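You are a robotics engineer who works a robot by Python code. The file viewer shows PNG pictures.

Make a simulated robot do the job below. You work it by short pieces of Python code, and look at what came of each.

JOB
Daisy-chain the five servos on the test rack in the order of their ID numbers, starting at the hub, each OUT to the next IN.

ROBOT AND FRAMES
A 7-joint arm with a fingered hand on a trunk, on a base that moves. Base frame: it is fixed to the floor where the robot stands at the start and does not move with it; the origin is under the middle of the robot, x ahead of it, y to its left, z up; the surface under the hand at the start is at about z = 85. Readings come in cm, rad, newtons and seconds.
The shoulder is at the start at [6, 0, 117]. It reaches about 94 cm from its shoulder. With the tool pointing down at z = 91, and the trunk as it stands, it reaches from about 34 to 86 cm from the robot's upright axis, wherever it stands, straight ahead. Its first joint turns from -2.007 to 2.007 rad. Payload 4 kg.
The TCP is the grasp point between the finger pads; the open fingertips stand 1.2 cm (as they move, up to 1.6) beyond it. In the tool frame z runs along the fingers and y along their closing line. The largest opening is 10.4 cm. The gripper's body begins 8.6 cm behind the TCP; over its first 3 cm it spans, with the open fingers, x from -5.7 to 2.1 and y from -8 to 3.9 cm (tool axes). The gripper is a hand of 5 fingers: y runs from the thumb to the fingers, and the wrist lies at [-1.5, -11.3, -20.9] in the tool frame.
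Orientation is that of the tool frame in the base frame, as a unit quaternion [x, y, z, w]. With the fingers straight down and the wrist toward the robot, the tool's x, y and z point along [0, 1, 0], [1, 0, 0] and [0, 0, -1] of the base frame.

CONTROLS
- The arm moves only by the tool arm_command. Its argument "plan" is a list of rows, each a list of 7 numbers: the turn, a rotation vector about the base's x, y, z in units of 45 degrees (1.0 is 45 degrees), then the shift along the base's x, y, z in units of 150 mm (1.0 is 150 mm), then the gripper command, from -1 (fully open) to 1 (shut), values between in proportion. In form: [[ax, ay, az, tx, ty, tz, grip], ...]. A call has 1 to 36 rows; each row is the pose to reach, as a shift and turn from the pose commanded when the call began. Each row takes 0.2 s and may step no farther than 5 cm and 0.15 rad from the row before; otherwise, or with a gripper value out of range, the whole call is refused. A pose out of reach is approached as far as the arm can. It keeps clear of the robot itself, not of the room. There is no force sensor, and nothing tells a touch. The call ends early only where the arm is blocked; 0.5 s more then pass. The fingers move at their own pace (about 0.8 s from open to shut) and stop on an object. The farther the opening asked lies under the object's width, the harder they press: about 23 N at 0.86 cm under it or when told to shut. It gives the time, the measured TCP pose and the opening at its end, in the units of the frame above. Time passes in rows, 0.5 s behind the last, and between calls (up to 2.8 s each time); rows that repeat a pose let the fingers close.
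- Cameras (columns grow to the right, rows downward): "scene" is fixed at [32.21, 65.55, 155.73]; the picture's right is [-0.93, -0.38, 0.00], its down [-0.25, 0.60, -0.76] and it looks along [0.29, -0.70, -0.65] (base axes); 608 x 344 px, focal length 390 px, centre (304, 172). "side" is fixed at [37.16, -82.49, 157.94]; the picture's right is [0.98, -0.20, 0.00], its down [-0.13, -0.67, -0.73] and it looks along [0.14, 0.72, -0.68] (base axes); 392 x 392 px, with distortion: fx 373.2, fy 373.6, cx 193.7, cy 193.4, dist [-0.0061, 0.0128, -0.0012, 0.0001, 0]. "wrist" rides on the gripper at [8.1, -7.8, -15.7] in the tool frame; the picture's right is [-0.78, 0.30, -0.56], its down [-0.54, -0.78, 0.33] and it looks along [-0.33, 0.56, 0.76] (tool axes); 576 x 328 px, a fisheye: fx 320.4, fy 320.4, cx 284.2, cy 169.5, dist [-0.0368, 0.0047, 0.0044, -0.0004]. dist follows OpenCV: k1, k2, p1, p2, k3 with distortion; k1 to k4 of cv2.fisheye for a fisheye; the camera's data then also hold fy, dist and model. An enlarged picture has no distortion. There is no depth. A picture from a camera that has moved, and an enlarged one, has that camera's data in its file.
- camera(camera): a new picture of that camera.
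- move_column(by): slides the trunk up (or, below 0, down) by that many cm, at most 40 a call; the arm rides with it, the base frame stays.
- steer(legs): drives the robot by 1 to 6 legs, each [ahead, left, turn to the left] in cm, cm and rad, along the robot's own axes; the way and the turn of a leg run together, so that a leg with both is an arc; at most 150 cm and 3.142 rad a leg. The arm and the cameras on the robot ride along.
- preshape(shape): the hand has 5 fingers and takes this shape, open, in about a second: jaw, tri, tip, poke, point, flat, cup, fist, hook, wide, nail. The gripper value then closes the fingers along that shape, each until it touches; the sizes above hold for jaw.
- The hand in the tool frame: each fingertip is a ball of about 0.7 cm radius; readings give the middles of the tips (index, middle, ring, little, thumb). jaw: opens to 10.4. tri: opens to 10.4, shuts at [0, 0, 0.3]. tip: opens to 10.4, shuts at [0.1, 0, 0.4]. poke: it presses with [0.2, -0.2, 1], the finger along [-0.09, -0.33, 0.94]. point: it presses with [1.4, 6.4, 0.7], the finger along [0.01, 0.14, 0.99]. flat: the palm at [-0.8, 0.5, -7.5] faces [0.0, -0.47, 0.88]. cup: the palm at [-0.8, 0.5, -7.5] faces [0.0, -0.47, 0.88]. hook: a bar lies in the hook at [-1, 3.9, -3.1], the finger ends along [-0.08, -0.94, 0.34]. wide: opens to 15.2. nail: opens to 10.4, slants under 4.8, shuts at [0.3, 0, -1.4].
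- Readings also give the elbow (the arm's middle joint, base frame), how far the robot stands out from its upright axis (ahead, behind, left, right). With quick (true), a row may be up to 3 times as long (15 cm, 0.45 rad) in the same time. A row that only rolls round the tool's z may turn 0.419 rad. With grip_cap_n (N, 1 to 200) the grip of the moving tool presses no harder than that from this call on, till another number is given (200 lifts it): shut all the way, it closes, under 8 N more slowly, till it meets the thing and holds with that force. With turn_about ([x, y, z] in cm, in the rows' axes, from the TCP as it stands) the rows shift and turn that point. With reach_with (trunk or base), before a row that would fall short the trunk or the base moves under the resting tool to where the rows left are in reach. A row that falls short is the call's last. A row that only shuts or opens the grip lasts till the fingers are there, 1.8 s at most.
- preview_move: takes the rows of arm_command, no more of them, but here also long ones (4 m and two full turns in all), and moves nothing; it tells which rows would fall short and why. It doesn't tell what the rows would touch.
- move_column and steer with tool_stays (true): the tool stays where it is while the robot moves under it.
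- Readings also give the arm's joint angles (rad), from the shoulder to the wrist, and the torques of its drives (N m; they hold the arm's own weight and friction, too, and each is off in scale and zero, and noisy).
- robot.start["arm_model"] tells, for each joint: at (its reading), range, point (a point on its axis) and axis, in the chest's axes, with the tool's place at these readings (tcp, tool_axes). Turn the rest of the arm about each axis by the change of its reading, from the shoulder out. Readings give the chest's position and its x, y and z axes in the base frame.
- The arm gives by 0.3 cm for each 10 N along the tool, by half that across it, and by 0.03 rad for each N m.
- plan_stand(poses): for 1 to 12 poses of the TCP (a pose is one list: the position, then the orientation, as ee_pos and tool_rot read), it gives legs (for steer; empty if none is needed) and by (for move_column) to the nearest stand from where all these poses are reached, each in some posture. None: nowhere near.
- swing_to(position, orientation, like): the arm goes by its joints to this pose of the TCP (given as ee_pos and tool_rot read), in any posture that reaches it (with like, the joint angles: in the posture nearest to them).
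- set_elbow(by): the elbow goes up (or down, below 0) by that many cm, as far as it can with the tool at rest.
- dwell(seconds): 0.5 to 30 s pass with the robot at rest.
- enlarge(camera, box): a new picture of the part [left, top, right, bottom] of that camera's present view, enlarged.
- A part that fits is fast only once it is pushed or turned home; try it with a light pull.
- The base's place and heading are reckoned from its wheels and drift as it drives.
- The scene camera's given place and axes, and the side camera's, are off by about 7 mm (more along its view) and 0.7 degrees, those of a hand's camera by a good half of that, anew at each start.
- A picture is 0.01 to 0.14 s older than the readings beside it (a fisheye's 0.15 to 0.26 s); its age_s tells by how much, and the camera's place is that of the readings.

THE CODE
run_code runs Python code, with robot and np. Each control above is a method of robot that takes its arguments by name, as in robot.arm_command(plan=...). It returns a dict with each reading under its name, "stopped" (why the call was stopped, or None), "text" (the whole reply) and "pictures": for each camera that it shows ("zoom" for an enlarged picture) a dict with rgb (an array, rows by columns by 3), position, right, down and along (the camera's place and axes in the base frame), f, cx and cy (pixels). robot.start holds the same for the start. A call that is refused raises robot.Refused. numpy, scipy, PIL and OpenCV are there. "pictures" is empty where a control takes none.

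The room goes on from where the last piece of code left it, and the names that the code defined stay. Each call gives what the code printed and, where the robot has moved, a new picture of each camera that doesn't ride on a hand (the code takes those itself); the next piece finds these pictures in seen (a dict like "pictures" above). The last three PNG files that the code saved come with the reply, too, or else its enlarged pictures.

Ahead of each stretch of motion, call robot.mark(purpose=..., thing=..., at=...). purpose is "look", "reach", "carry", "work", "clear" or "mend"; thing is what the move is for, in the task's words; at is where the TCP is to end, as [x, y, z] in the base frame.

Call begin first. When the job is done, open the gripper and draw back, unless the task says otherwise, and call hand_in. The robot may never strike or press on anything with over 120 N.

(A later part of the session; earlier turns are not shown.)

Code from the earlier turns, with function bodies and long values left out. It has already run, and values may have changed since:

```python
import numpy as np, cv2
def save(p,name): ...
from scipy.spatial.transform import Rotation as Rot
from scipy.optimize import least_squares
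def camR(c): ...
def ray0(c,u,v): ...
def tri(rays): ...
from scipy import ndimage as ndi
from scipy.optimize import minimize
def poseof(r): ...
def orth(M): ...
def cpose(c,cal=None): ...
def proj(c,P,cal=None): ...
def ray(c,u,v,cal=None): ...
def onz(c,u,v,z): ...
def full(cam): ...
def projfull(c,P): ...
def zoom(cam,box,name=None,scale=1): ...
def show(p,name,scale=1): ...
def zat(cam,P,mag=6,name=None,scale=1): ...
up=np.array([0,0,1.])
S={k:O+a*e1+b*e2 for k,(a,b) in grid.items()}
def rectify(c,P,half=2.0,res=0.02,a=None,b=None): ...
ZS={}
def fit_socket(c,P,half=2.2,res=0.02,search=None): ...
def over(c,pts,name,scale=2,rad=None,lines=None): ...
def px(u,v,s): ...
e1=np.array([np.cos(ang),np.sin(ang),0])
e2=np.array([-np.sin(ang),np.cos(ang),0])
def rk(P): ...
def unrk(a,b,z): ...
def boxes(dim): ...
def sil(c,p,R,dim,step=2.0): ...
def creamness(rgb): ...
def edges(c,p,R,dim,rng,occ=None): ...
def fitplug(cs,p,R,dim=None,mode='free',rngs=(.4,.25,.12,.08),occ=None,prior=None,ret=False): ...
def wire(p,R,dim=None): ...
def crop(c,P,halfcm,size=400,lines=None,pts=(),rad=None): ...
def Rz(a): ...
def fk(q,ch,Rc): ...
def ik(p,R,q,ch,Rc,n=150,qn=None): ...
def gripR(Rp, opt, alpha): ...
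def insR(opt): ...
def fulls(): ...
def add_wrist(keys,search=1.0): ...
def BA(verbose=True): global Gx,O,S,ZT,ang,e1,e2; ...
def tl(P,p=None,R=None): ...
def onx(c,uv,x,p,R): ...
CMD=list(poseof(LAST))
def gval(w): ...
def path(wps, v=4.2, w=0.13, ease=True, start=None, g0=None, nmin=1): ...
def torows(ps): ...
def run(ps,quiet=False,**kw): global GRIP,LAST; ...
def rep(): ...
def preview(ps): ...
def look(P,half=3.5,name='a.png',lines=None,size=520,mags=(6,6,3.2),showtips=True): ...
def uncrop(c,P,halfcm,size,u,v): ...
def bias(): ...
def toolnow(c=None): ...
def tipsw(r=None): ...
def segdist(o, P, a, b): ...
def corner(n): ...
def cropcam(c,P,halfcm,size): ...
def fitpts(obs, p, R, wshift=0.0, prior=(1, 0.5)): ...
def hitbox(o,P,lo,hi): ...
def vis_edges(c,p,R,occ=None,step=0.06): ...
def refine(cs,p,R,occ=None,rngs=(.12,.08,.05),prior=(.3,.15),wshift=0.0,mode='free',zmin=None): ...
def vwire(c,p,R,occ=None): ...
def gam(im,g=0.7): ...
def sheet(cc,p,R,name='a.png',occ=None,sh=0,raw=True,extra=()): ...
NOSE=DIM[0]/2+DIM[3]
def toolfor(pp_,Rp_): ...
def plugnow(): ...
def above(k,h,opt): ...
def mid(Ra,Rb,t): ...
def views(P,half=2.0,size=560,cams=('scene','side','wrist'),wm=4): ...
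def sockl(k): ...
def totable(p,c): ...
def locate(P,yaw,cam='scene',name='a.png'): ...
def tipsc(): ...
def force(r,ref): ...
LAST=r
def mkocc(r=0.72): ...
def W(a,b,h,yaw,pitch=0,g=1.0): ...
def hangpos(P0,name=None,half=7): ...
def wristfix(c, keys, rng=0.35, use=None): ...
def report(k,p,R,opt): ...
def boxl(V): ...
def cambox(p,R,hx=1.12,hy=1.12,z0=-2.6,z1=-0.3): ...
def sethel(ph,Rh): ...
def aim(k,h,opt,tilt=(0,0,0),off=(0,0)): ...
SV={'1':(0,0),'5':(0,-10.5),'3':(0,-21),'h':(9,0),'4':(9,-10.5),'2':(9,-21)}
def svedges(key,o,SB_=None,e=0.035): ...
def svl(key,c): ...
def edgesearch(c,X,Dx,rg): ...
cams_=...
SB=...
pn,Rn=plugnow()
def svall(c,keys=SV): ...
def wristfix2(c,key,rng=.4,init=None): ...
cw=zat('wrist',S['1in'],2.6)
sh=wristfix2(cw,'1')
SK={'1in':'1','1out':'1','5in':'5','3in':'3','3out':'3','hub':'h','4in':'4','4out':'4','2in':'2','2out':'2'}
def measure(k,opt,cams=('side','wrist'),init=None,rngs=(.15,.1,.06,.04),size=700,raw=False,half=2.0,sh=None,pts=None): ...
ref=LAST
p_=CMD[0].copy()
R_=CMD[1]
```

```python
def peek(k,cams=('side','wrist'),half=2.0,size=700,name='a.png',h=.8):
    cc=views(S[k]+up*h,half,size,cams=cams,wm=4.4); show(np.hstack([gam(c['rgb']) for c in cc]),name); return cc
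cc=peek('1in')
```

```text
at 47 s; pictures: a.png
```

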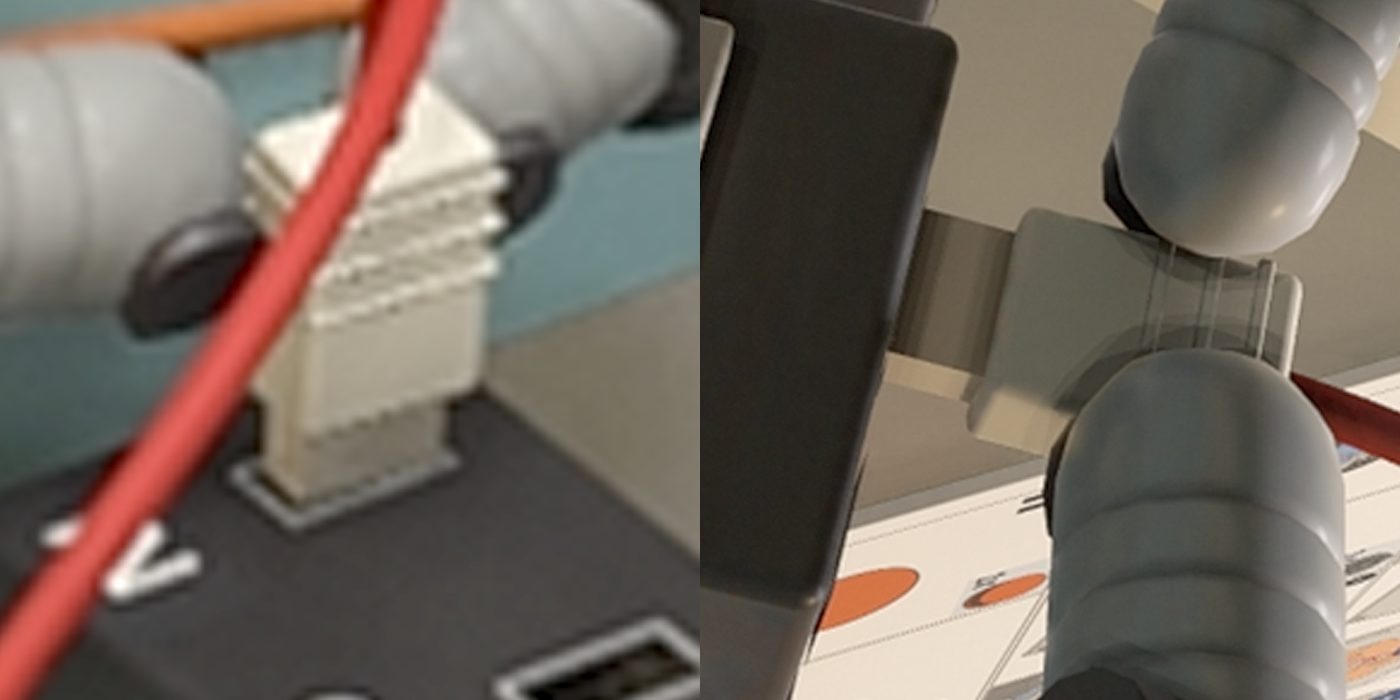

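```python
p_=CMD[0].copy()
run([(p_-up*h,R_,1.0) for h in (.15,.3,.45,.55)])
print('F',force(LAST,ref)); cc=peek('1in')
```

```text
t 48.2 tcp [ 0.208 -0.722 89.4  ] err [-0.022  0.008  0.173] rot [-0.11  0.31  0.29] w 0.54 tips [0.32, 0.93, -1.24] [0.36, -1.47, -1.55] 
 q [-0.965, 1.234, -0.466, 1.665, 1.937, -0.949, -1.621] tau [-0.08, -21.28, -4.39, -1.63, -0.45, -0.3, 0.15] elbow [-28.  22. 129.]
["joints allow a turn about the tool's z of: [1.92, -1.047]"]
F [-0.8  0.4  3.5]
at 48 s; pictures: scene, side, a.png
```

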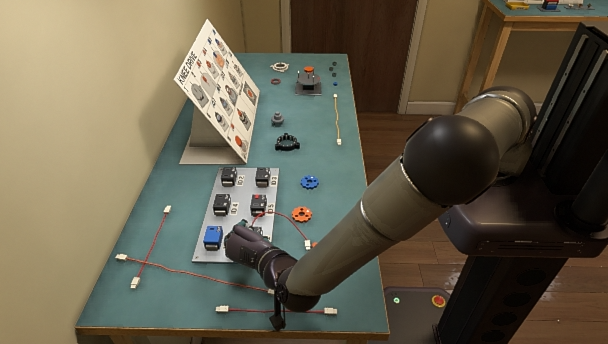

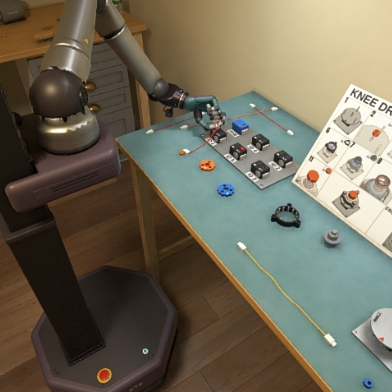

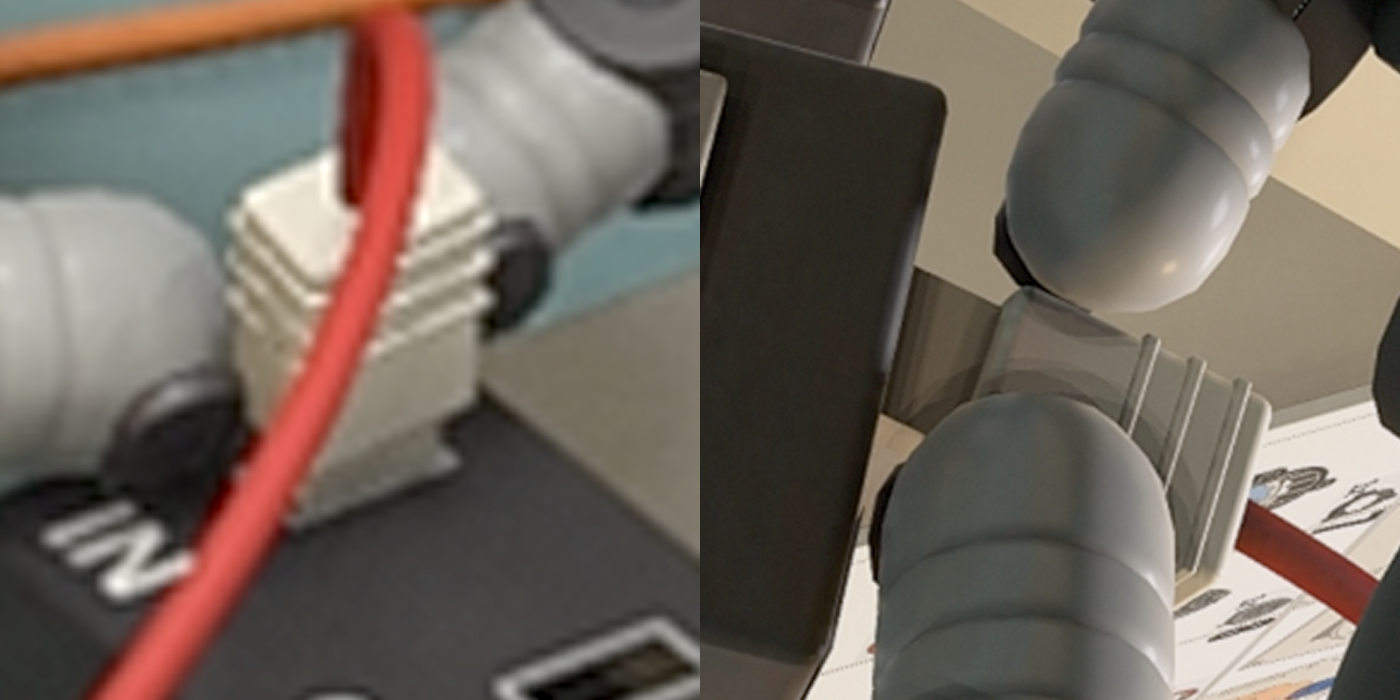

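```python
def wristfix2(c,key,rng=.4):
    o,Rc=cpose(c); h,w=c['rgb'].shape[:2]; E_=svall(c); X=np.array([x[0] for x in E_]); Dx=np.array([x[1] for x in E_])
    q=proj(c,X); ok=((X-o)@Rc[:,2]>3)&(q[:,0]>15)&(q[:,0]<w-15)&(q[:,1]>15)&(q[:,1]<h-15); X,Dx=X[ok],Dx[ok]
    own=np.array([x[3]==key for x in E_])[ok]; wt=np.array([(1 if x[2] else .4) for x in E_])[ok]; wt=wt*np.where(own,1/wt[own].sum(),.6/max(1,wt[~own].sum()))
    L=ndi.gaussian_filter(np.log(c['rgb'].astype(np.float32).mean(2)+8),1.0); gx,gy=np.gradient(L,axis=1),np.gradient(L,axis=0)
    d=proj(c,X+.01*Dx)-proj(c,X); d/=np.linalg.norm(d,axis=1)[:,None]; N=np.c_[d[:,1],-d[:,0]]
    dv=unrk(SV[key][0],SV[key][1]-1.3,S['1in'][2])-o; D0=np.linalg.norm(dv); dv/=D0; u=np.cross(dv,Rc[:,1]); u/=np.linalg.norm(u); v=np.cross(dv,u)
    far=((X-o)@dv-D0)[:,None]; Xc=(X-o)@Rc; uc,vc=u@Rc,v@Rc
    def f(x):
        Y=Xc+(x[0]+far*x[2]/20)*uc+(x[1]+far*x[3]/20)*vc; q=[c['f']*Y[:,1]/Y[:,2]+c['cy'],c['f']*Y[:,0]/Y[:,2]+c['cx']]
        g=ndi.map_coordinates(gx,q,order=1)*N[:,0]+ndi.map_coordinates(gy,q,order=1)*N[:,1]
        return -(np.minimum(np.abs(g),.06)*wt).sum()/wt.sum()/.06
    gs=np.arange(-rng,rng+.001,.025); g2=np.arange(-.3,.31,.075)
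    best=min(((f((a,b,c_,d_)),a,b,c_,d_) for a in gs for b in gs for c_ in g2 for d_ in g2))
    x=minimize(f,best[1:],method='Nelder-Mead',options=dict(initial_simplex=np.array(best[1:])+np.vstack([np.zeros(4),np.eye(4)*.015]))).x
    sh=x[0]*u+x[1]*v; print('wrist shift',np.array([sh@e1,sh@e2,sh[2]]),'far',(x[2]*u+x[3]*v).round(2),'score',round(-f(x),2)); c['position']=np.array(c['position'])-sh; return sh
fulls(); cw=zat('wrist',S['1in'],2.6); sh=wristfix2(cw,'1')
over(dict(cw,rgb=gam(cw['rgb'])),(),'b.png',2,None,svl('1',cw))
p_i,R_i=above('1in',-.2,'A'); R_i=Rot.from_rotvec(-.12*e2).as_matrix()@R_i; p_i=S['1in']-up*.2-R_i[:,0]*NOSE
ph,Rh,cc=measure('1in','A',init=(p_i,R_i),sh=sh,raw=True)
```

```text
wrist shift [-0.226 -0.094 -0.15 ] far [ 0.03  0.02 -0.01] score 0.94
{'n': [141, 62], 'med': 0.008, 'shift': array([0., 0., 0.])}
nose tip a,b,h [-0.019 -0.281 -0.286] rot about a,b,z [ 1.3 -6.2 -5.6]
at 49 s; pictures: b.png, a.png
```

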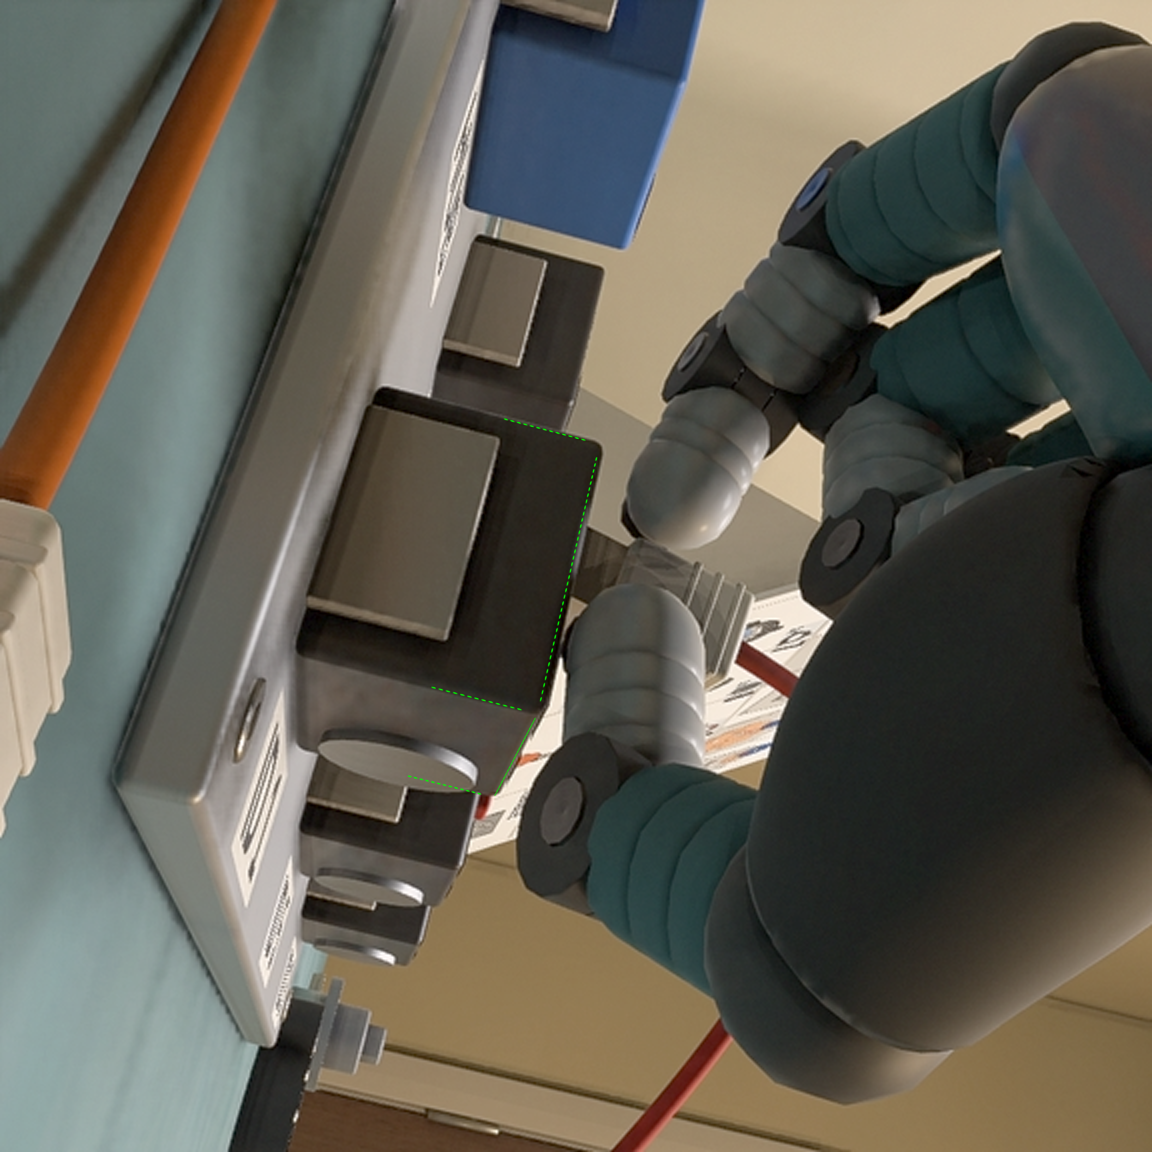

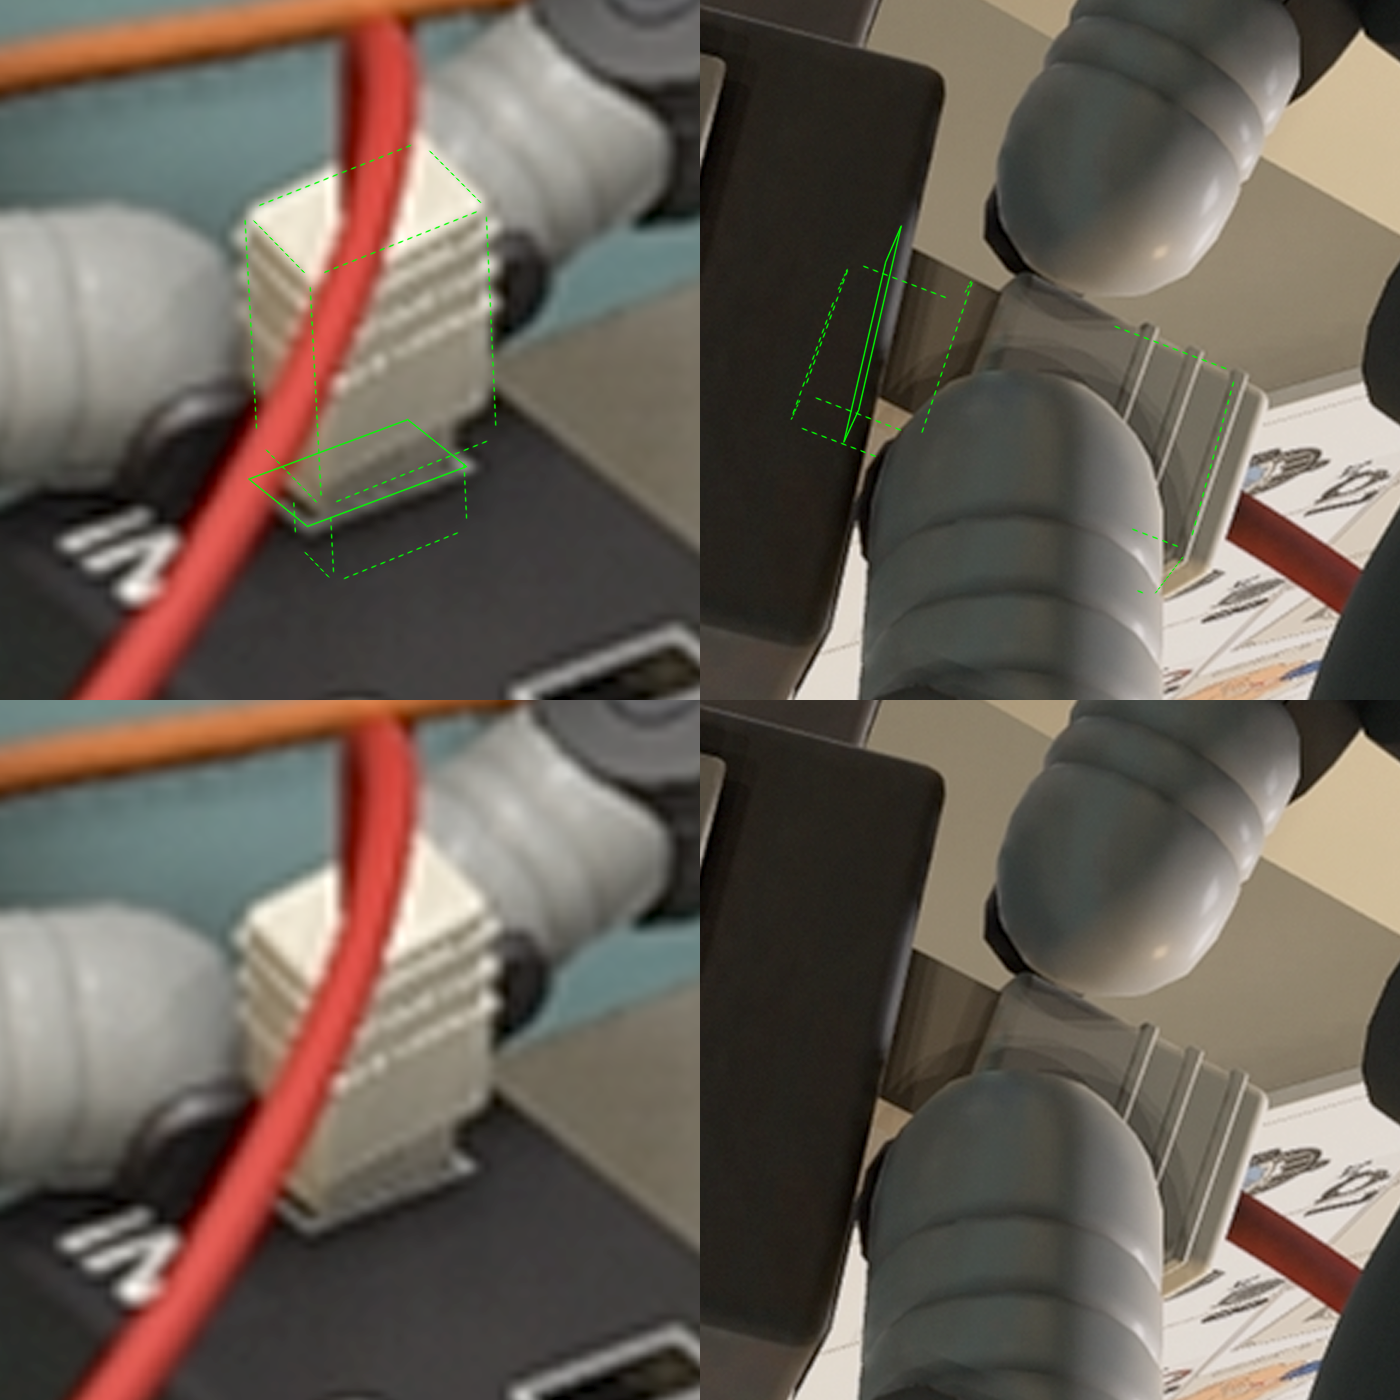

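```python
ph,Rh,i=fitpts([(cc[0],{'r++':(246,213),'r--':(488,210),'r+-':(315,273),'f--':(492,395),'c':(365,207)}),(cc[1],{'f-+':(328,277),'r-+':(567,395),'r++':(508,572),'c':(533,515)})],p_i,R_i); print(i['res']); report('1in',ph,Rh,'A')
sheet(cc,ph,Rh,occ=mkocc(),raw=False,extra=sockl('1in'))
print('plug centre',rk(ph),'in tool',(ph-CMD[0])@CMD[1]); print(rk(tipsc()[[0,4]]), rk(cambox(*CMD))[:,2].min())
```

```text
[ 0.01 -0.07 -0.   -0.05 -0.01  0.05  0.    0.02  0.01 -0.05 -0.01 -0.02 -0.    0.05  0.    0.03 -0.1  -0.03]
nose tip a,b,h [ 0.086 -0.065 -0.078] rot about a,b,z [  9.9 -10.4  -4.8]
plug centre [-0.2   -0.314 90.045] in tool [-0.629 -0.352 -0.713]
[[ 1.196  0.48  89.554]
 [-1.177  0.911 89.359]] 85.85149915575285
at 49 s; pictures: a.png
```

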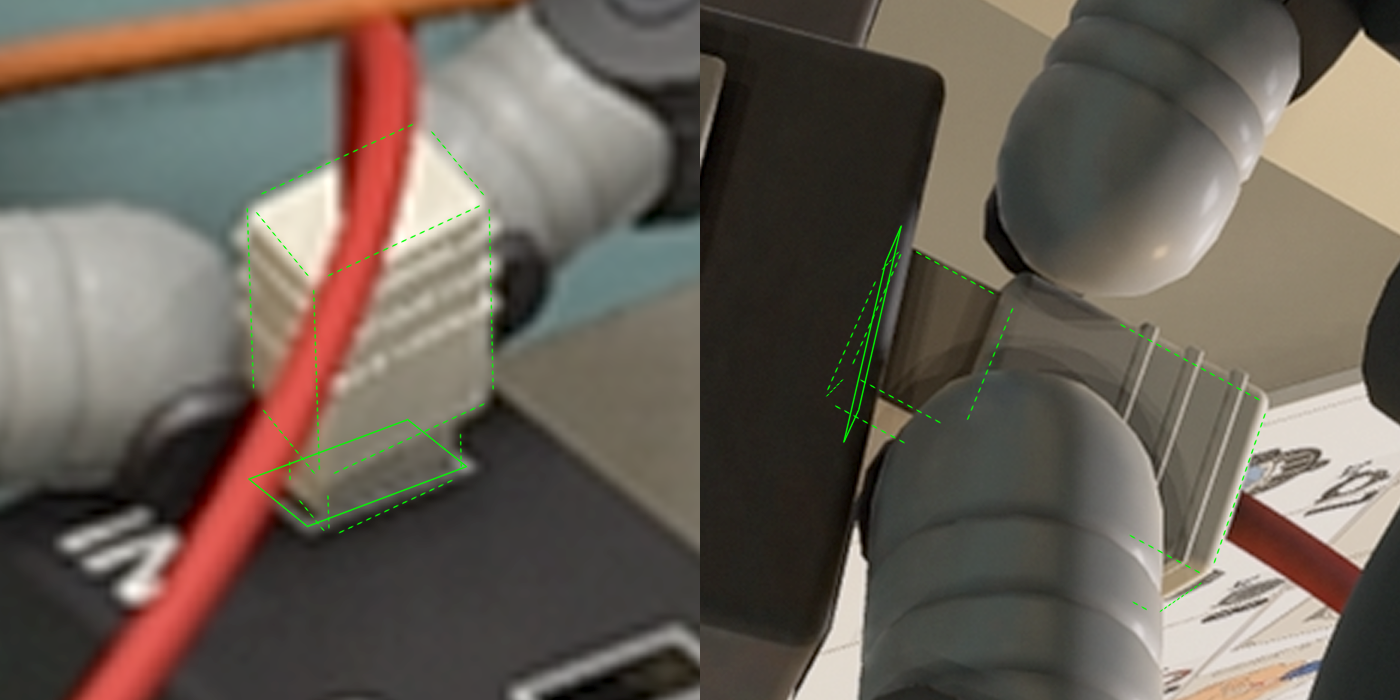

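```python
DIM=np.array([1.61,1.2,0.8,0.71,0.92,0.46]); NOSE=DIM[0]/2+DIM[3]
fulls(); cs_=zat('side',S['1in'],6); wristfix(cs_,['1out','5in','hub'],rng=.1)
c0=cropcam(cs_,S['1in']+up*.9,1.5,750)
cw=zat('wrist',S['1in']+up*.9,5.5); cw['position']=np.array(cw['position'])-sh; c1=cropcam(cw,S['1in']+up*.9,1.5,750)
show(np.hstack([over(dict(c,rgb=gam(c['rgb'])),(),None,1,None,sockl('1in')) for c in (c0,c1)]),'a.png')
```

```text
wrist shift [ 0.012 -0.005 -0.003] score 0.85
at 49 s; pictures: a.png
```

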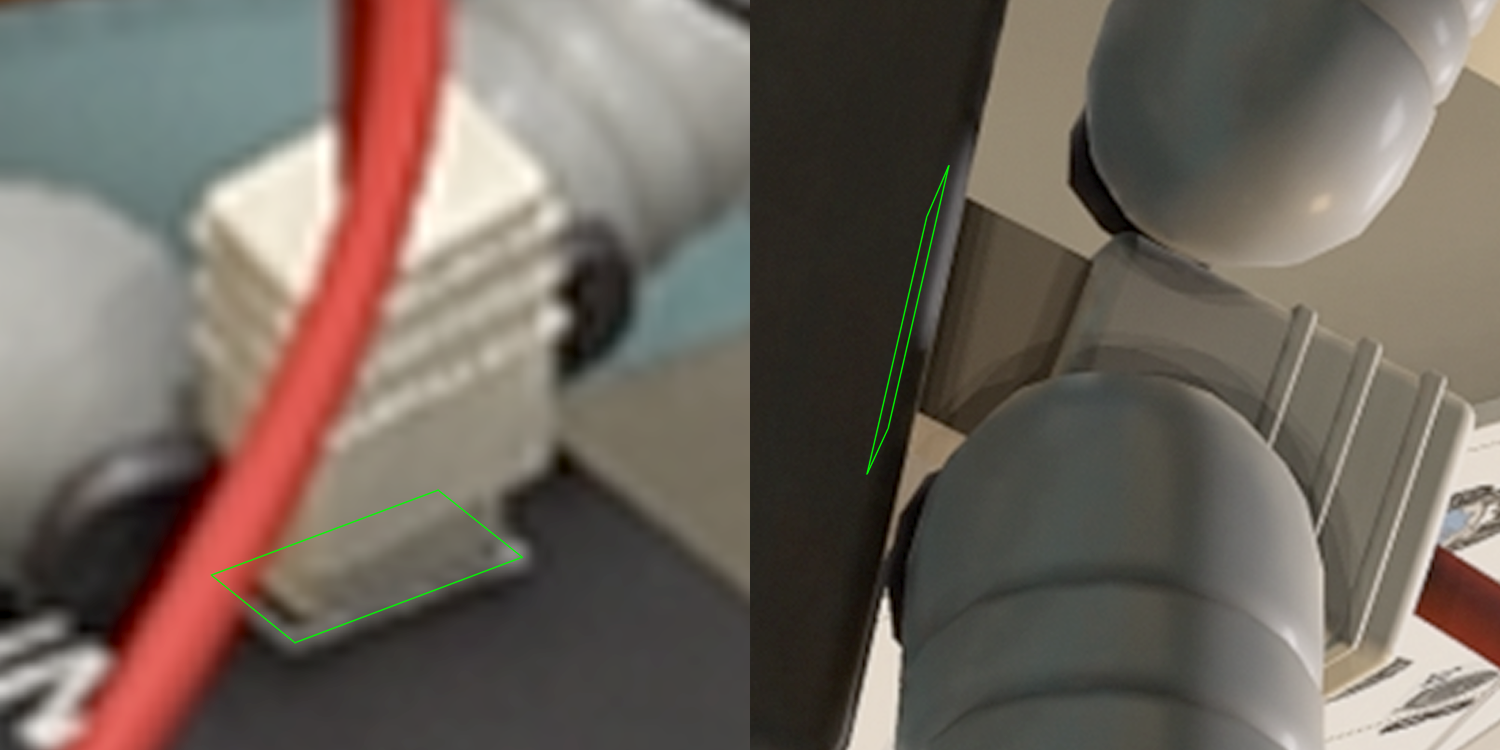

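```python
tip=S['1in']-up*.12
dR=Rot.from_rotvec(np.radians(9.5)*e2+np.radians(-4.0)*e1+np.radians(3)*up).as_matrix()
p_,R_=CMD[0].copy(),CMD[1].copy()
pt=tip+dR@(p_+up*.17-tip)-.06*e1+.02*e2-up*.03; Rt=dR@R_; print(rk(cambox(pt,Rt))[:,2].min())
robot.mark(purpose='mend',thing='red cable plug in ID 1 IN (set it upright)',at=pt.tolist())
run([(p_+up*.1,R_,1.0)]+path([(pt,Rt,1.0)],nmin=4,start=(p_+up*.1,R_)))
print('F',force(LAST,ref))
```

```text
85.90641196350633
t 50.0 tcp [ 0.411 -0.587 89.48 ] err [0.06  0.045 0.118] rot [ 0.07 -0.06 -0.13] w 0.47 tips [0.47, 0.79, -1.25] [0.26, -1.25, -1.55] 
 q [-0.923, 1.21, -0.426, 1.651, 1.923, -0.944, -1.82] tau [0.21, -22.71, -4.12, -0.95, -0.33, -0.47, 0.06] elbow [-27.  20. 129.]
["joints allow a turn about the tool's z of: [1.92, -0.873]"]
F [ 1.6 -0.2  0.7]
at 50 s; pictures: scene, side
```

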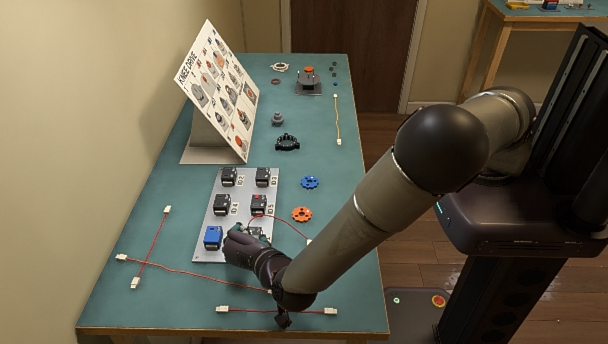

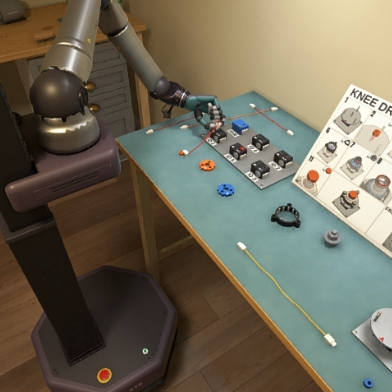

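```python
def close(k,half=1.5,size=750,h=.9,cams=('side','wrist'),name='a.png'):
    fulls(); cc=[]
    for cam in cams:
        c=zat(cam,S[k]+up*h,6 if cam!='wrist' else 5.5)
        if cam=='wrist': c['position']=np.array(c['position'])-wristfix2(zat('wrist',S[k],2.6),SK[k])
        cc.append(cropcam(c,S[k]+up*h,half,size))
    show(np.hstack([over(dict(c,rgb=gam(c['rgb'])),(),None,1,None,sockl(k) if c['name']=='wrist' else None) for c in cc]),name); return cc
cc=close('1in')
```

```text
wrist shift [-0.205 -0.1   -0.169] far [ 0.04  0.04 -0.  ] score 0.92
at 50 s; pictures: a.png
```

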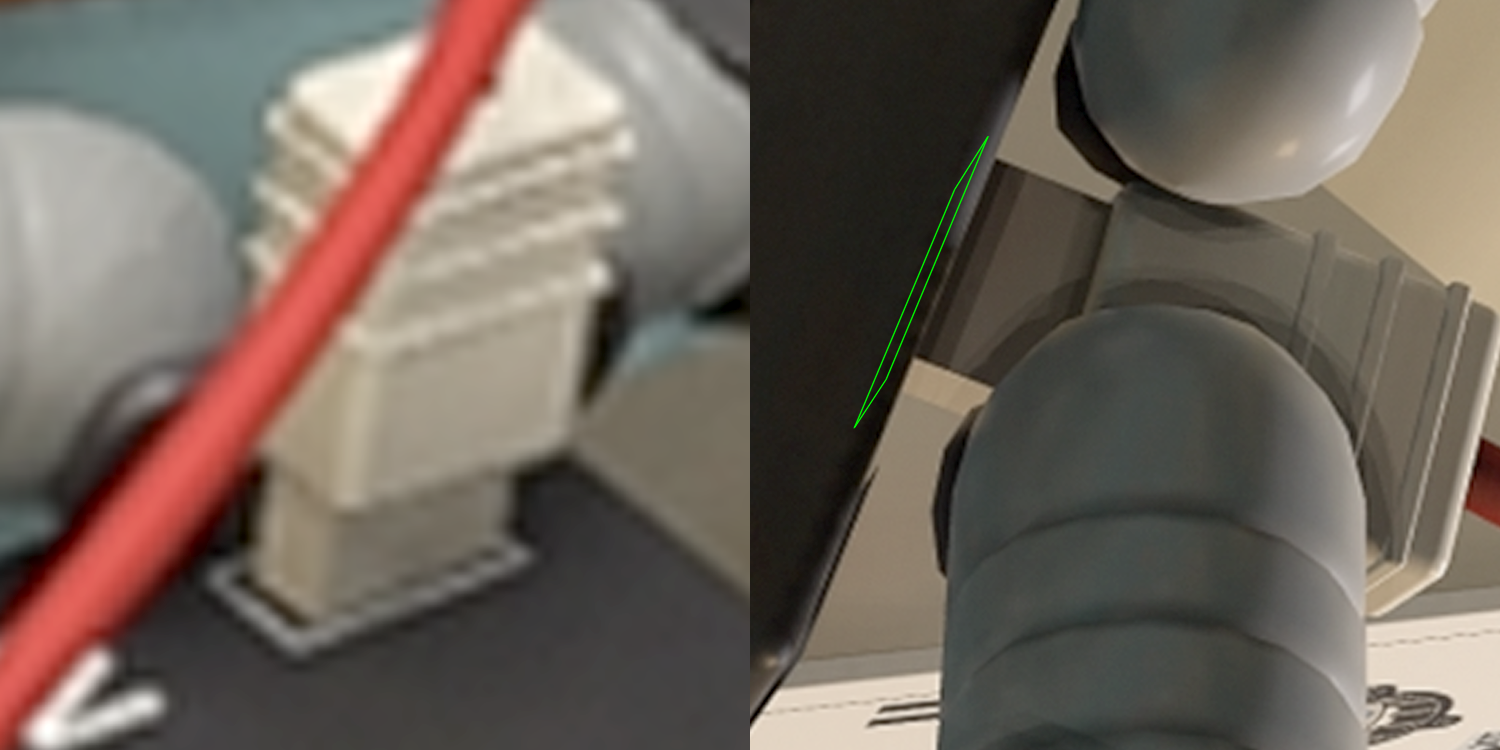

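```python
p_i,R_i=above('1in',-.12,'A')
ph,Rh,i=fitpts([(cc[0],{'r++':(290,85),'r--':(622,103),'r+-':(385,160),'f--':(578,445),'f+-':(345,505)}),(cc[1],{'f-+':(378,185),'r-+':(745,310),'r++':(690,555),'m-+':(362,203)})],p_i,R_i); print(i['res']); report('1in',ph,Rh,'A')
occ=mkocc(); ph,Rh,i=refine(cc,ph,Rh,occ,rngs=(.06,.04),zmin=S['1in'][2]+.1); report('1in',ph,Rh,'A')
sheet(cc,ph,Rh,occ=occ,raw=False,extra=sockl('1in')); print(rk(tipsc()[[0,4]]))
```

```text
[-0.03 -0.05  0.02 -0.    0.    0.01  0.02 -0.   -0.01 -0.    0.02 -0.05 -0.02 -0.02 -0.03  0.03 -0.01  0.06]
nose tip a,b,h [ 0.055 -0.096 -0.076] rot about a,b,z [ 0.2  5.  -2.7]
nose tip a,b,h [ 0.052 -0.007 -0.067] rot about a,b,z [ 3.5  4.6 -1.9]
[[ 1.14   0.703 89.313]
 [-0.884  0.913 89.703]]
at 50 s; pictures: a.png
```

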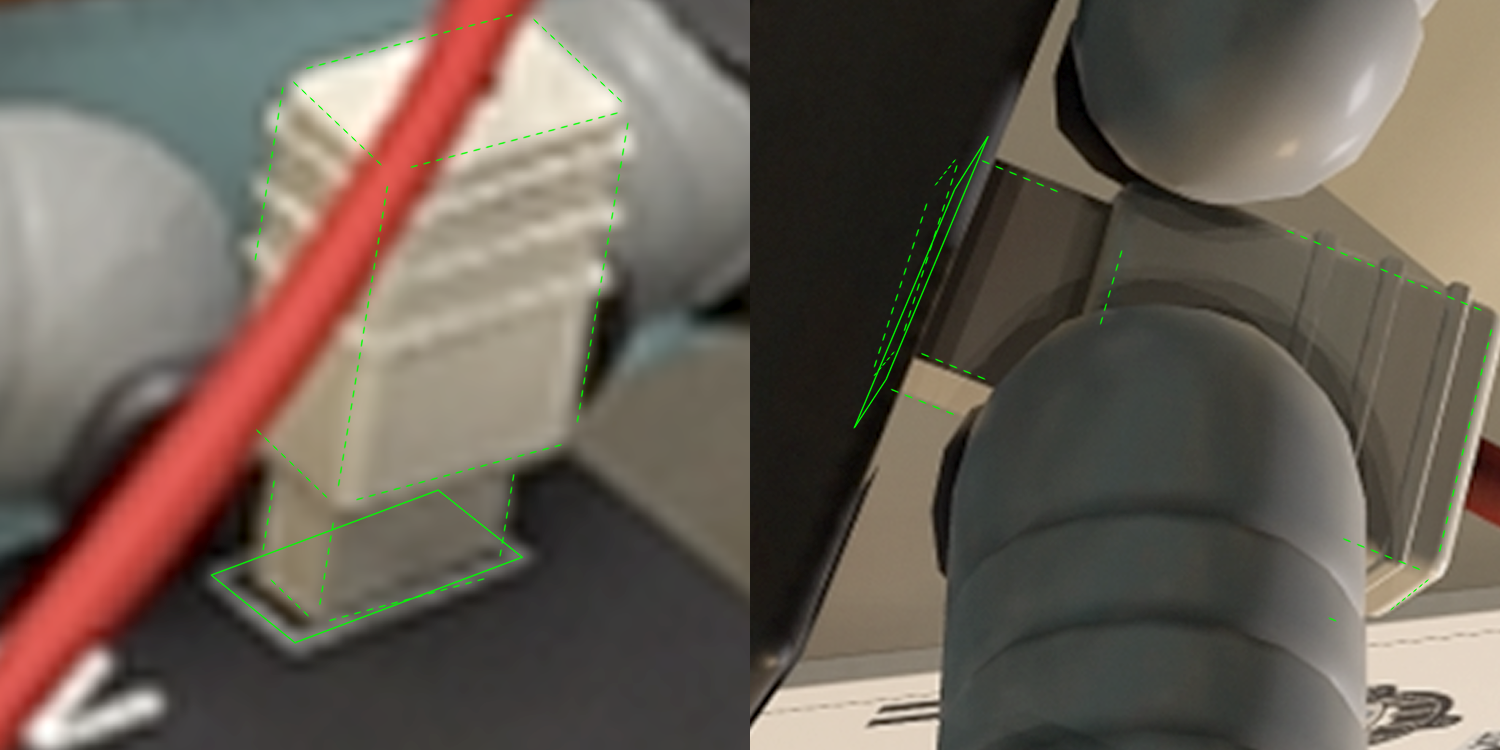

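```python
tip=S['1in']-up*.07
dR=Rot.from_rotvec(np.radians(-4.5)*e2).as_matrix()
p_,R_=CMD[0].copy(),CMD[1].copy()
pt=tip+dR@(p_-tip)-.06*e1+.01*e2; Rt=dR@R_; print(rk(cambox(pt-up*.3,Rt))[:,2].min())
run([(p_+up*.22,R_,1.0),(pt+up*.25,Rt,1.0),(pt+up*.25,Rt,1.0)],grip_cap_n=20)
ref=LAST
```

```text
84.94611104913606
t 50.9 tcp [ 0.13  -0.702 89.72 ] err [-0.099 -0.08   0.083] rot [0.01 0.13 0.05] w 0.3 tips [0.36, 0.83, -1.3] [0.33, -1.33, -1.39] 
 q [-0.955, 1.229, -0.447, 1.665, 1.906, -0.962, -1.723] tau [-0.56, -22.76, -5.29, -1.43, -0.52, -0.81, 0.13] elbow [-28.  21. 129.]
["joints allow a turn about the tool's z of: [1.92, -1.047]"]
at 51 s; pictures: scene, side
```

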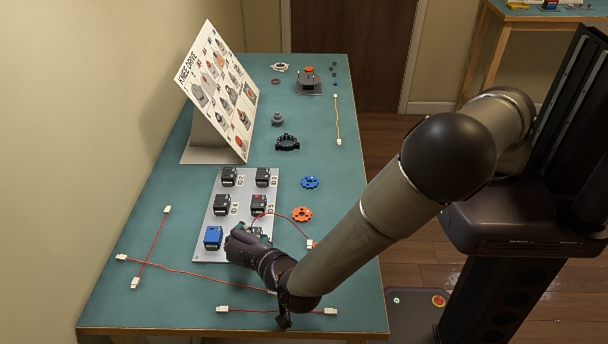

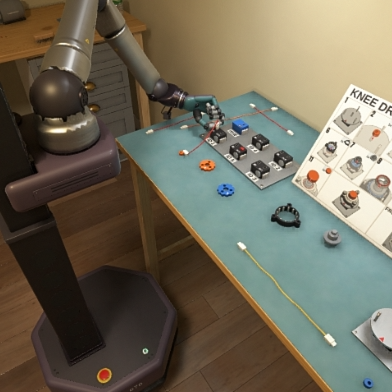

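```python
cc=close('1in'); sethel(ph,Rh)
p_i,R_i=above('1in',.1,'A')
occ=mkocc(); ph,Rh,cc2=measure('1in','A',init=(p_i,R_i),half=1.7,size=750)
show(np.hstack([gam(c['rgb']) for c in cc]),'b.png')
```

```text
wrist shift [-0.084 -0.037 -0.024] far [-0.01 -0.02 -0.06] score 0.97
wrist shift [-0.085 -0.038 -0.024] far [-0.01 -0.01 -0.07] score 0.97
{'n': [162, 99], 'med': 0.007, 'shift': array([0., 0., 0.])}
nose tip a,b,h [-0.01  -0.032  0.068] rot about a,b,z [-0.9 -2.2  0.7]
at 51 s; pictures: a.png, b.png
```

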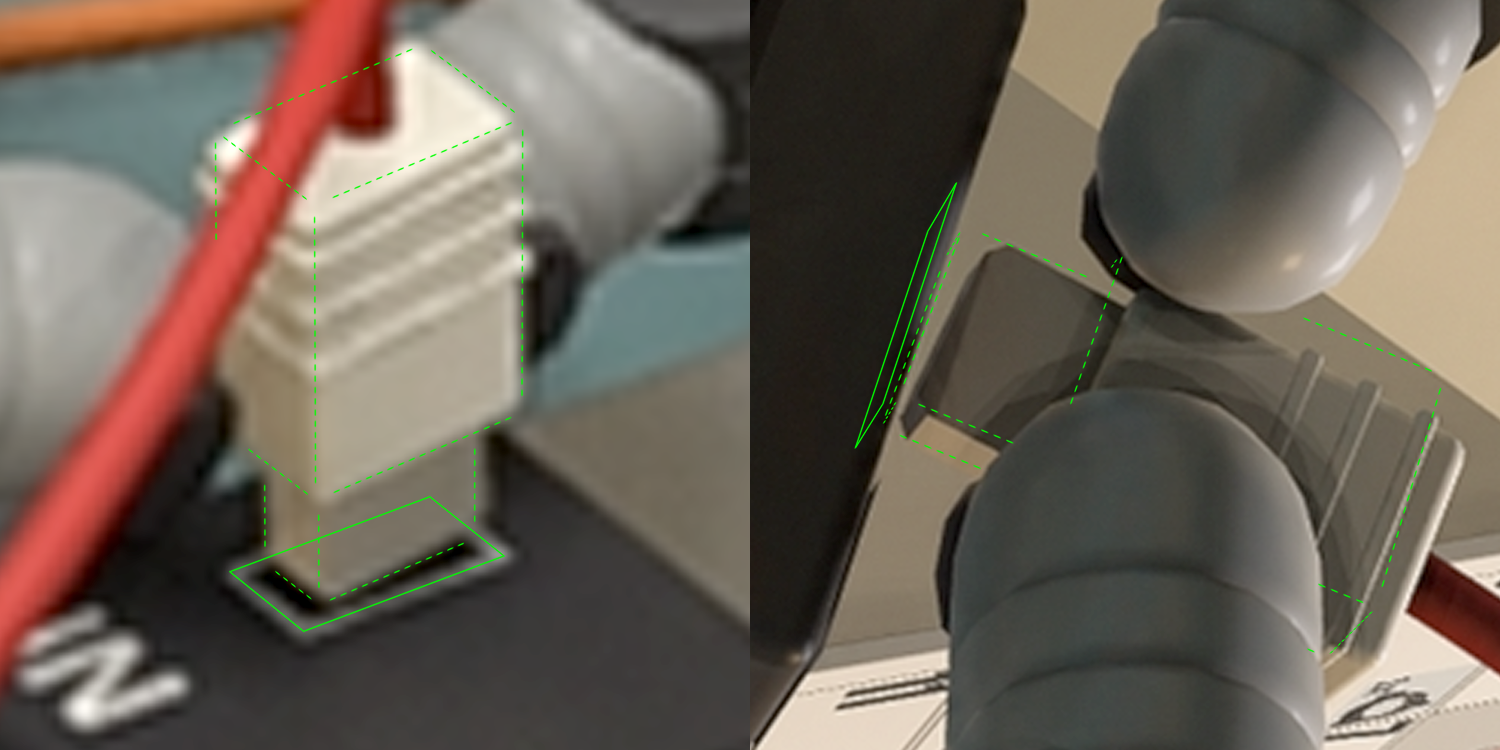

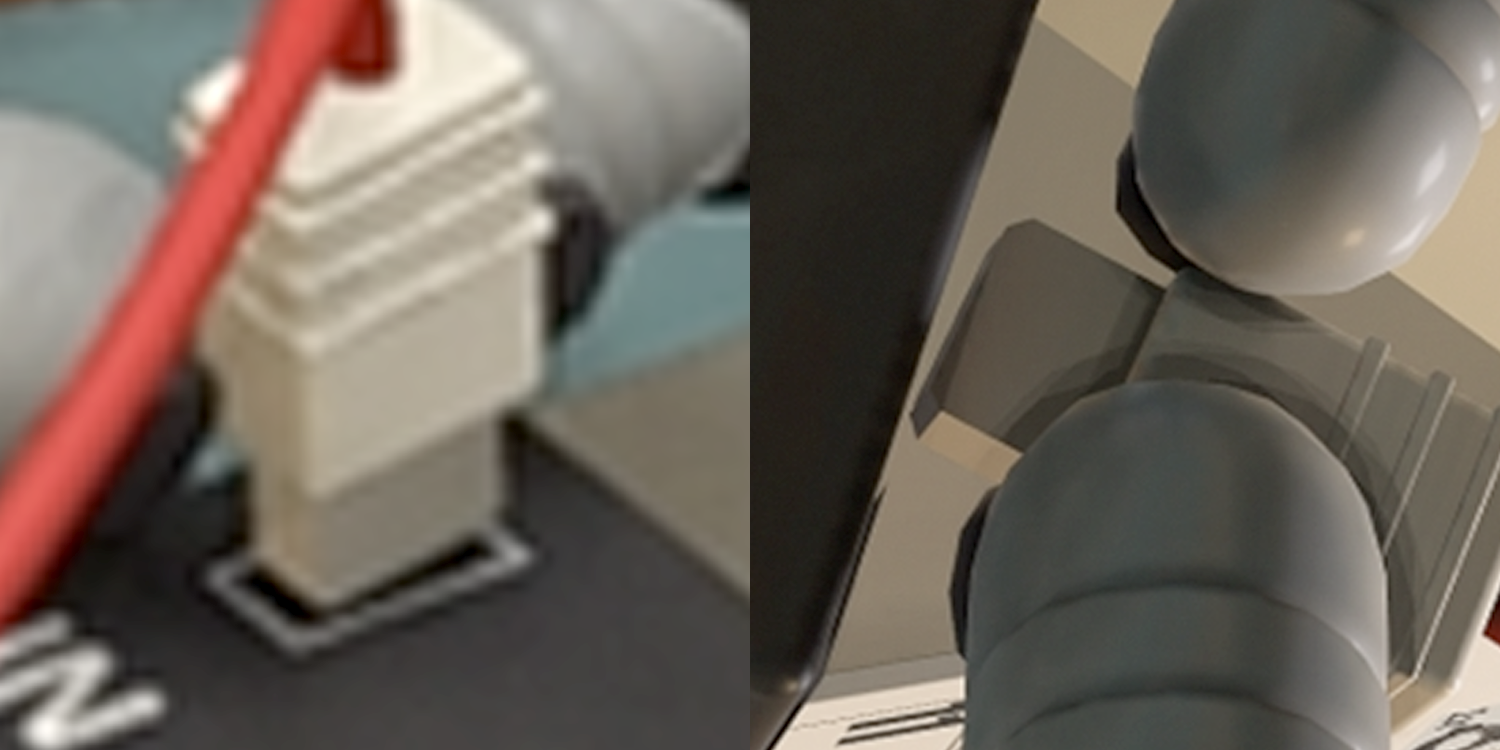

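```python
ph,Rh,i=fitpts([(cc[0],{'r++':(190,92),'r--':(533,78),'r+-':(300,185),'f--':(535,385),'f+-':(318,497),'n+-':(322,610),'n--':(498,522),'c':(358,68)}),(cc[1],{'n-+':(266,216),'n++':(180,408),'n+-':(167,435),'f-+':(434,271),'m-+':(415,292)})],p_i,R_i); print(i['res']); report('1in',ph,Rh,'A')
ph,Rh,i=refine(cc,ph,Rh,occ,rngs=(.05,.04),zmin=S['1in'][2]+.05); report('1in',ph,Rh,'A')
sheet(cc,ph,Rh,occ=occ,raw=False,extra=sockl('1in')); print(rk(tipsc()[[0,4]]),rk(cambox(*CMD)))
```

```text
[-0.01  0.    0.01 -0.04 -0.   -0.    0.04 -0.01 -0.02  0.   -0.   -0.02 -0.   -0.02  0.01  0.03 -0.02  0.02 -0.01 -0.01 -0.06  0.01  0.04 -0.05 -0.01  0.03]
nose tip a,b,h [-0.02  -0.105  0.185] rot about a,b,z [ 2.  -6.3  0.6]
nose tip a,b,h [-0.01  -0.094  0.18 ] rot about a,b,z [ 2.2 -6.6 -0.1]
[[ 1.055  0.722 89.772]
 [-1.106  0.797 89.757]] [[ -8.345  19.323  85.496]
 [ -7.07   17.416  85.662]
 [-10.112  18.212  86.309]
 [ -8.836  16.305  86.475]
 [ -7.751  19.902  87.577]
 [ -6.476  17.995  87.743]
 [ -9.518  18.79   88.39 ]
 [ -8.243  16.884  88.556]]
at 51 s; pictures: a.png
```

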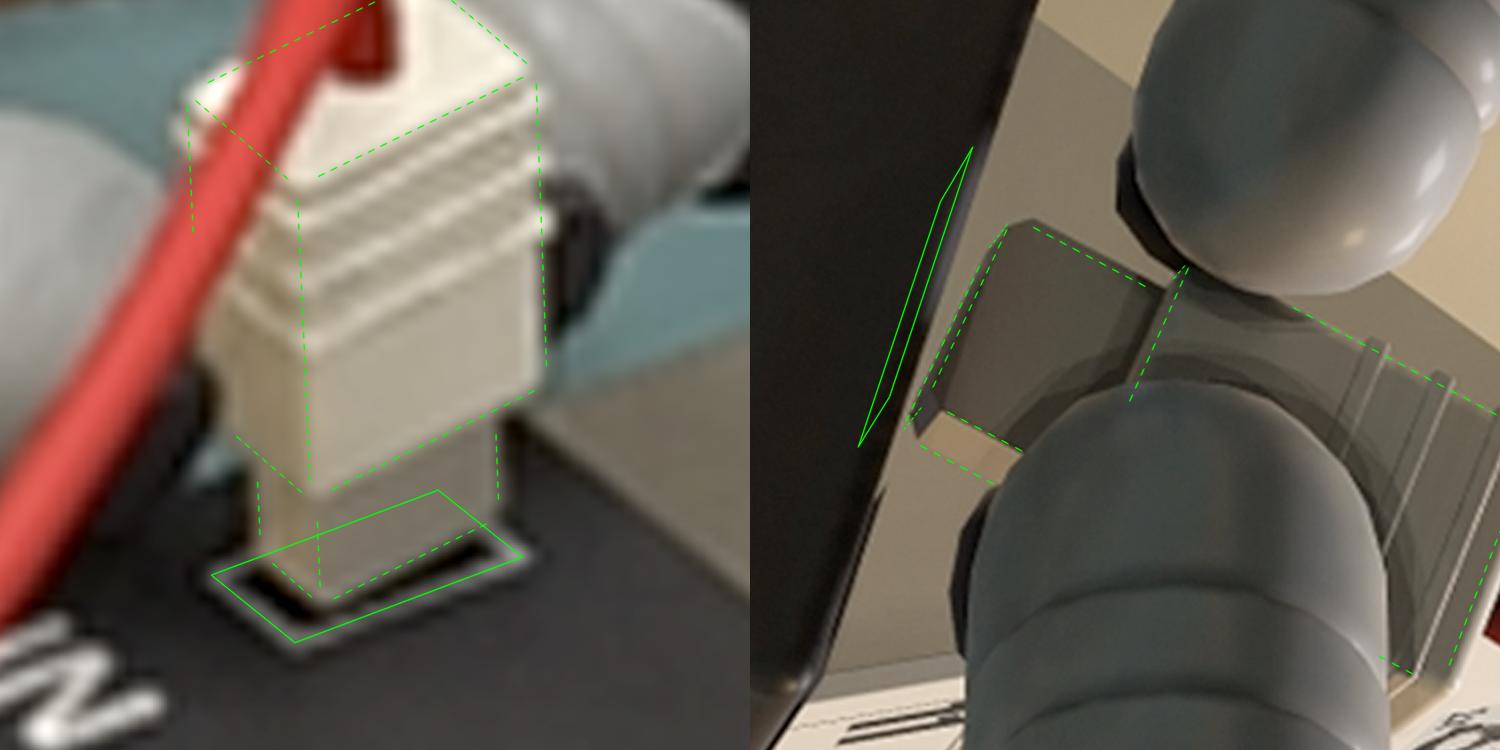

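```python
sethel(ph,Rh); pt,Rt=aim('1in',.15,'A',(2.2,-1.5,0),off=(-.015,0)); print(rk(cambox(pt-up*.7,Rt))[:,2].min())
robot.mark(purpose='work',thing='red cable plug into ID 1 IN',at=(pt-up*.7).tolist())
run([(pt,Rt,1.0),(pt,Rt,1.0)]+[(pt-up*h,Rt,1.0) for h in (.15,.3,.45,.6)])
print('F',force(LAST,ref))
```

```text
85.51329158550263
t 52.4 tcp [ 0.366 -0.429 89.22 ] err [0.069 0.098 0.237] rot [-0.14 -0.33 -0.06] w 0.29 tips [0.36, 0.83, -1.3] [0.23, -1.28, -1.41] 
 q [-0.929, 1.216, -0.428, 1.644, 1.934, -0.942, -1.834] tau [0.49, -20.23, -3.05, -1.3, 0.11, -0.13, 0.19] elbow [-27.  20. 129.]
["joints allow a turn about the tool's z of: [1.92, -0.873]"]
F [-1.   1.3  7.3]
at 52 s; pictures: scene, side
```

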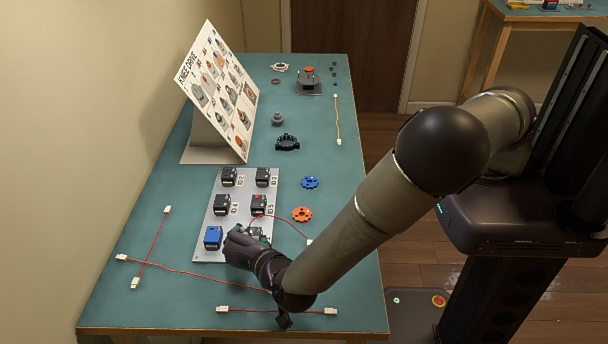

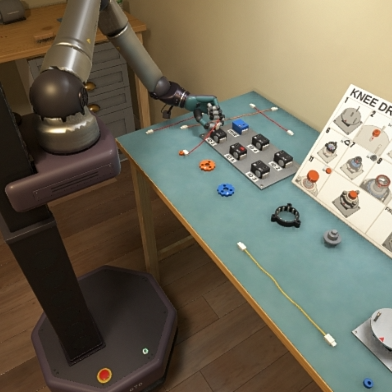

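```python
cc=close('1in')
```

```text
wrist shift [-0.151 -0.083 -0.227] far [-0.01 -0.02 -0.07] score 0.96
at 52 s; pictures: a.png
```

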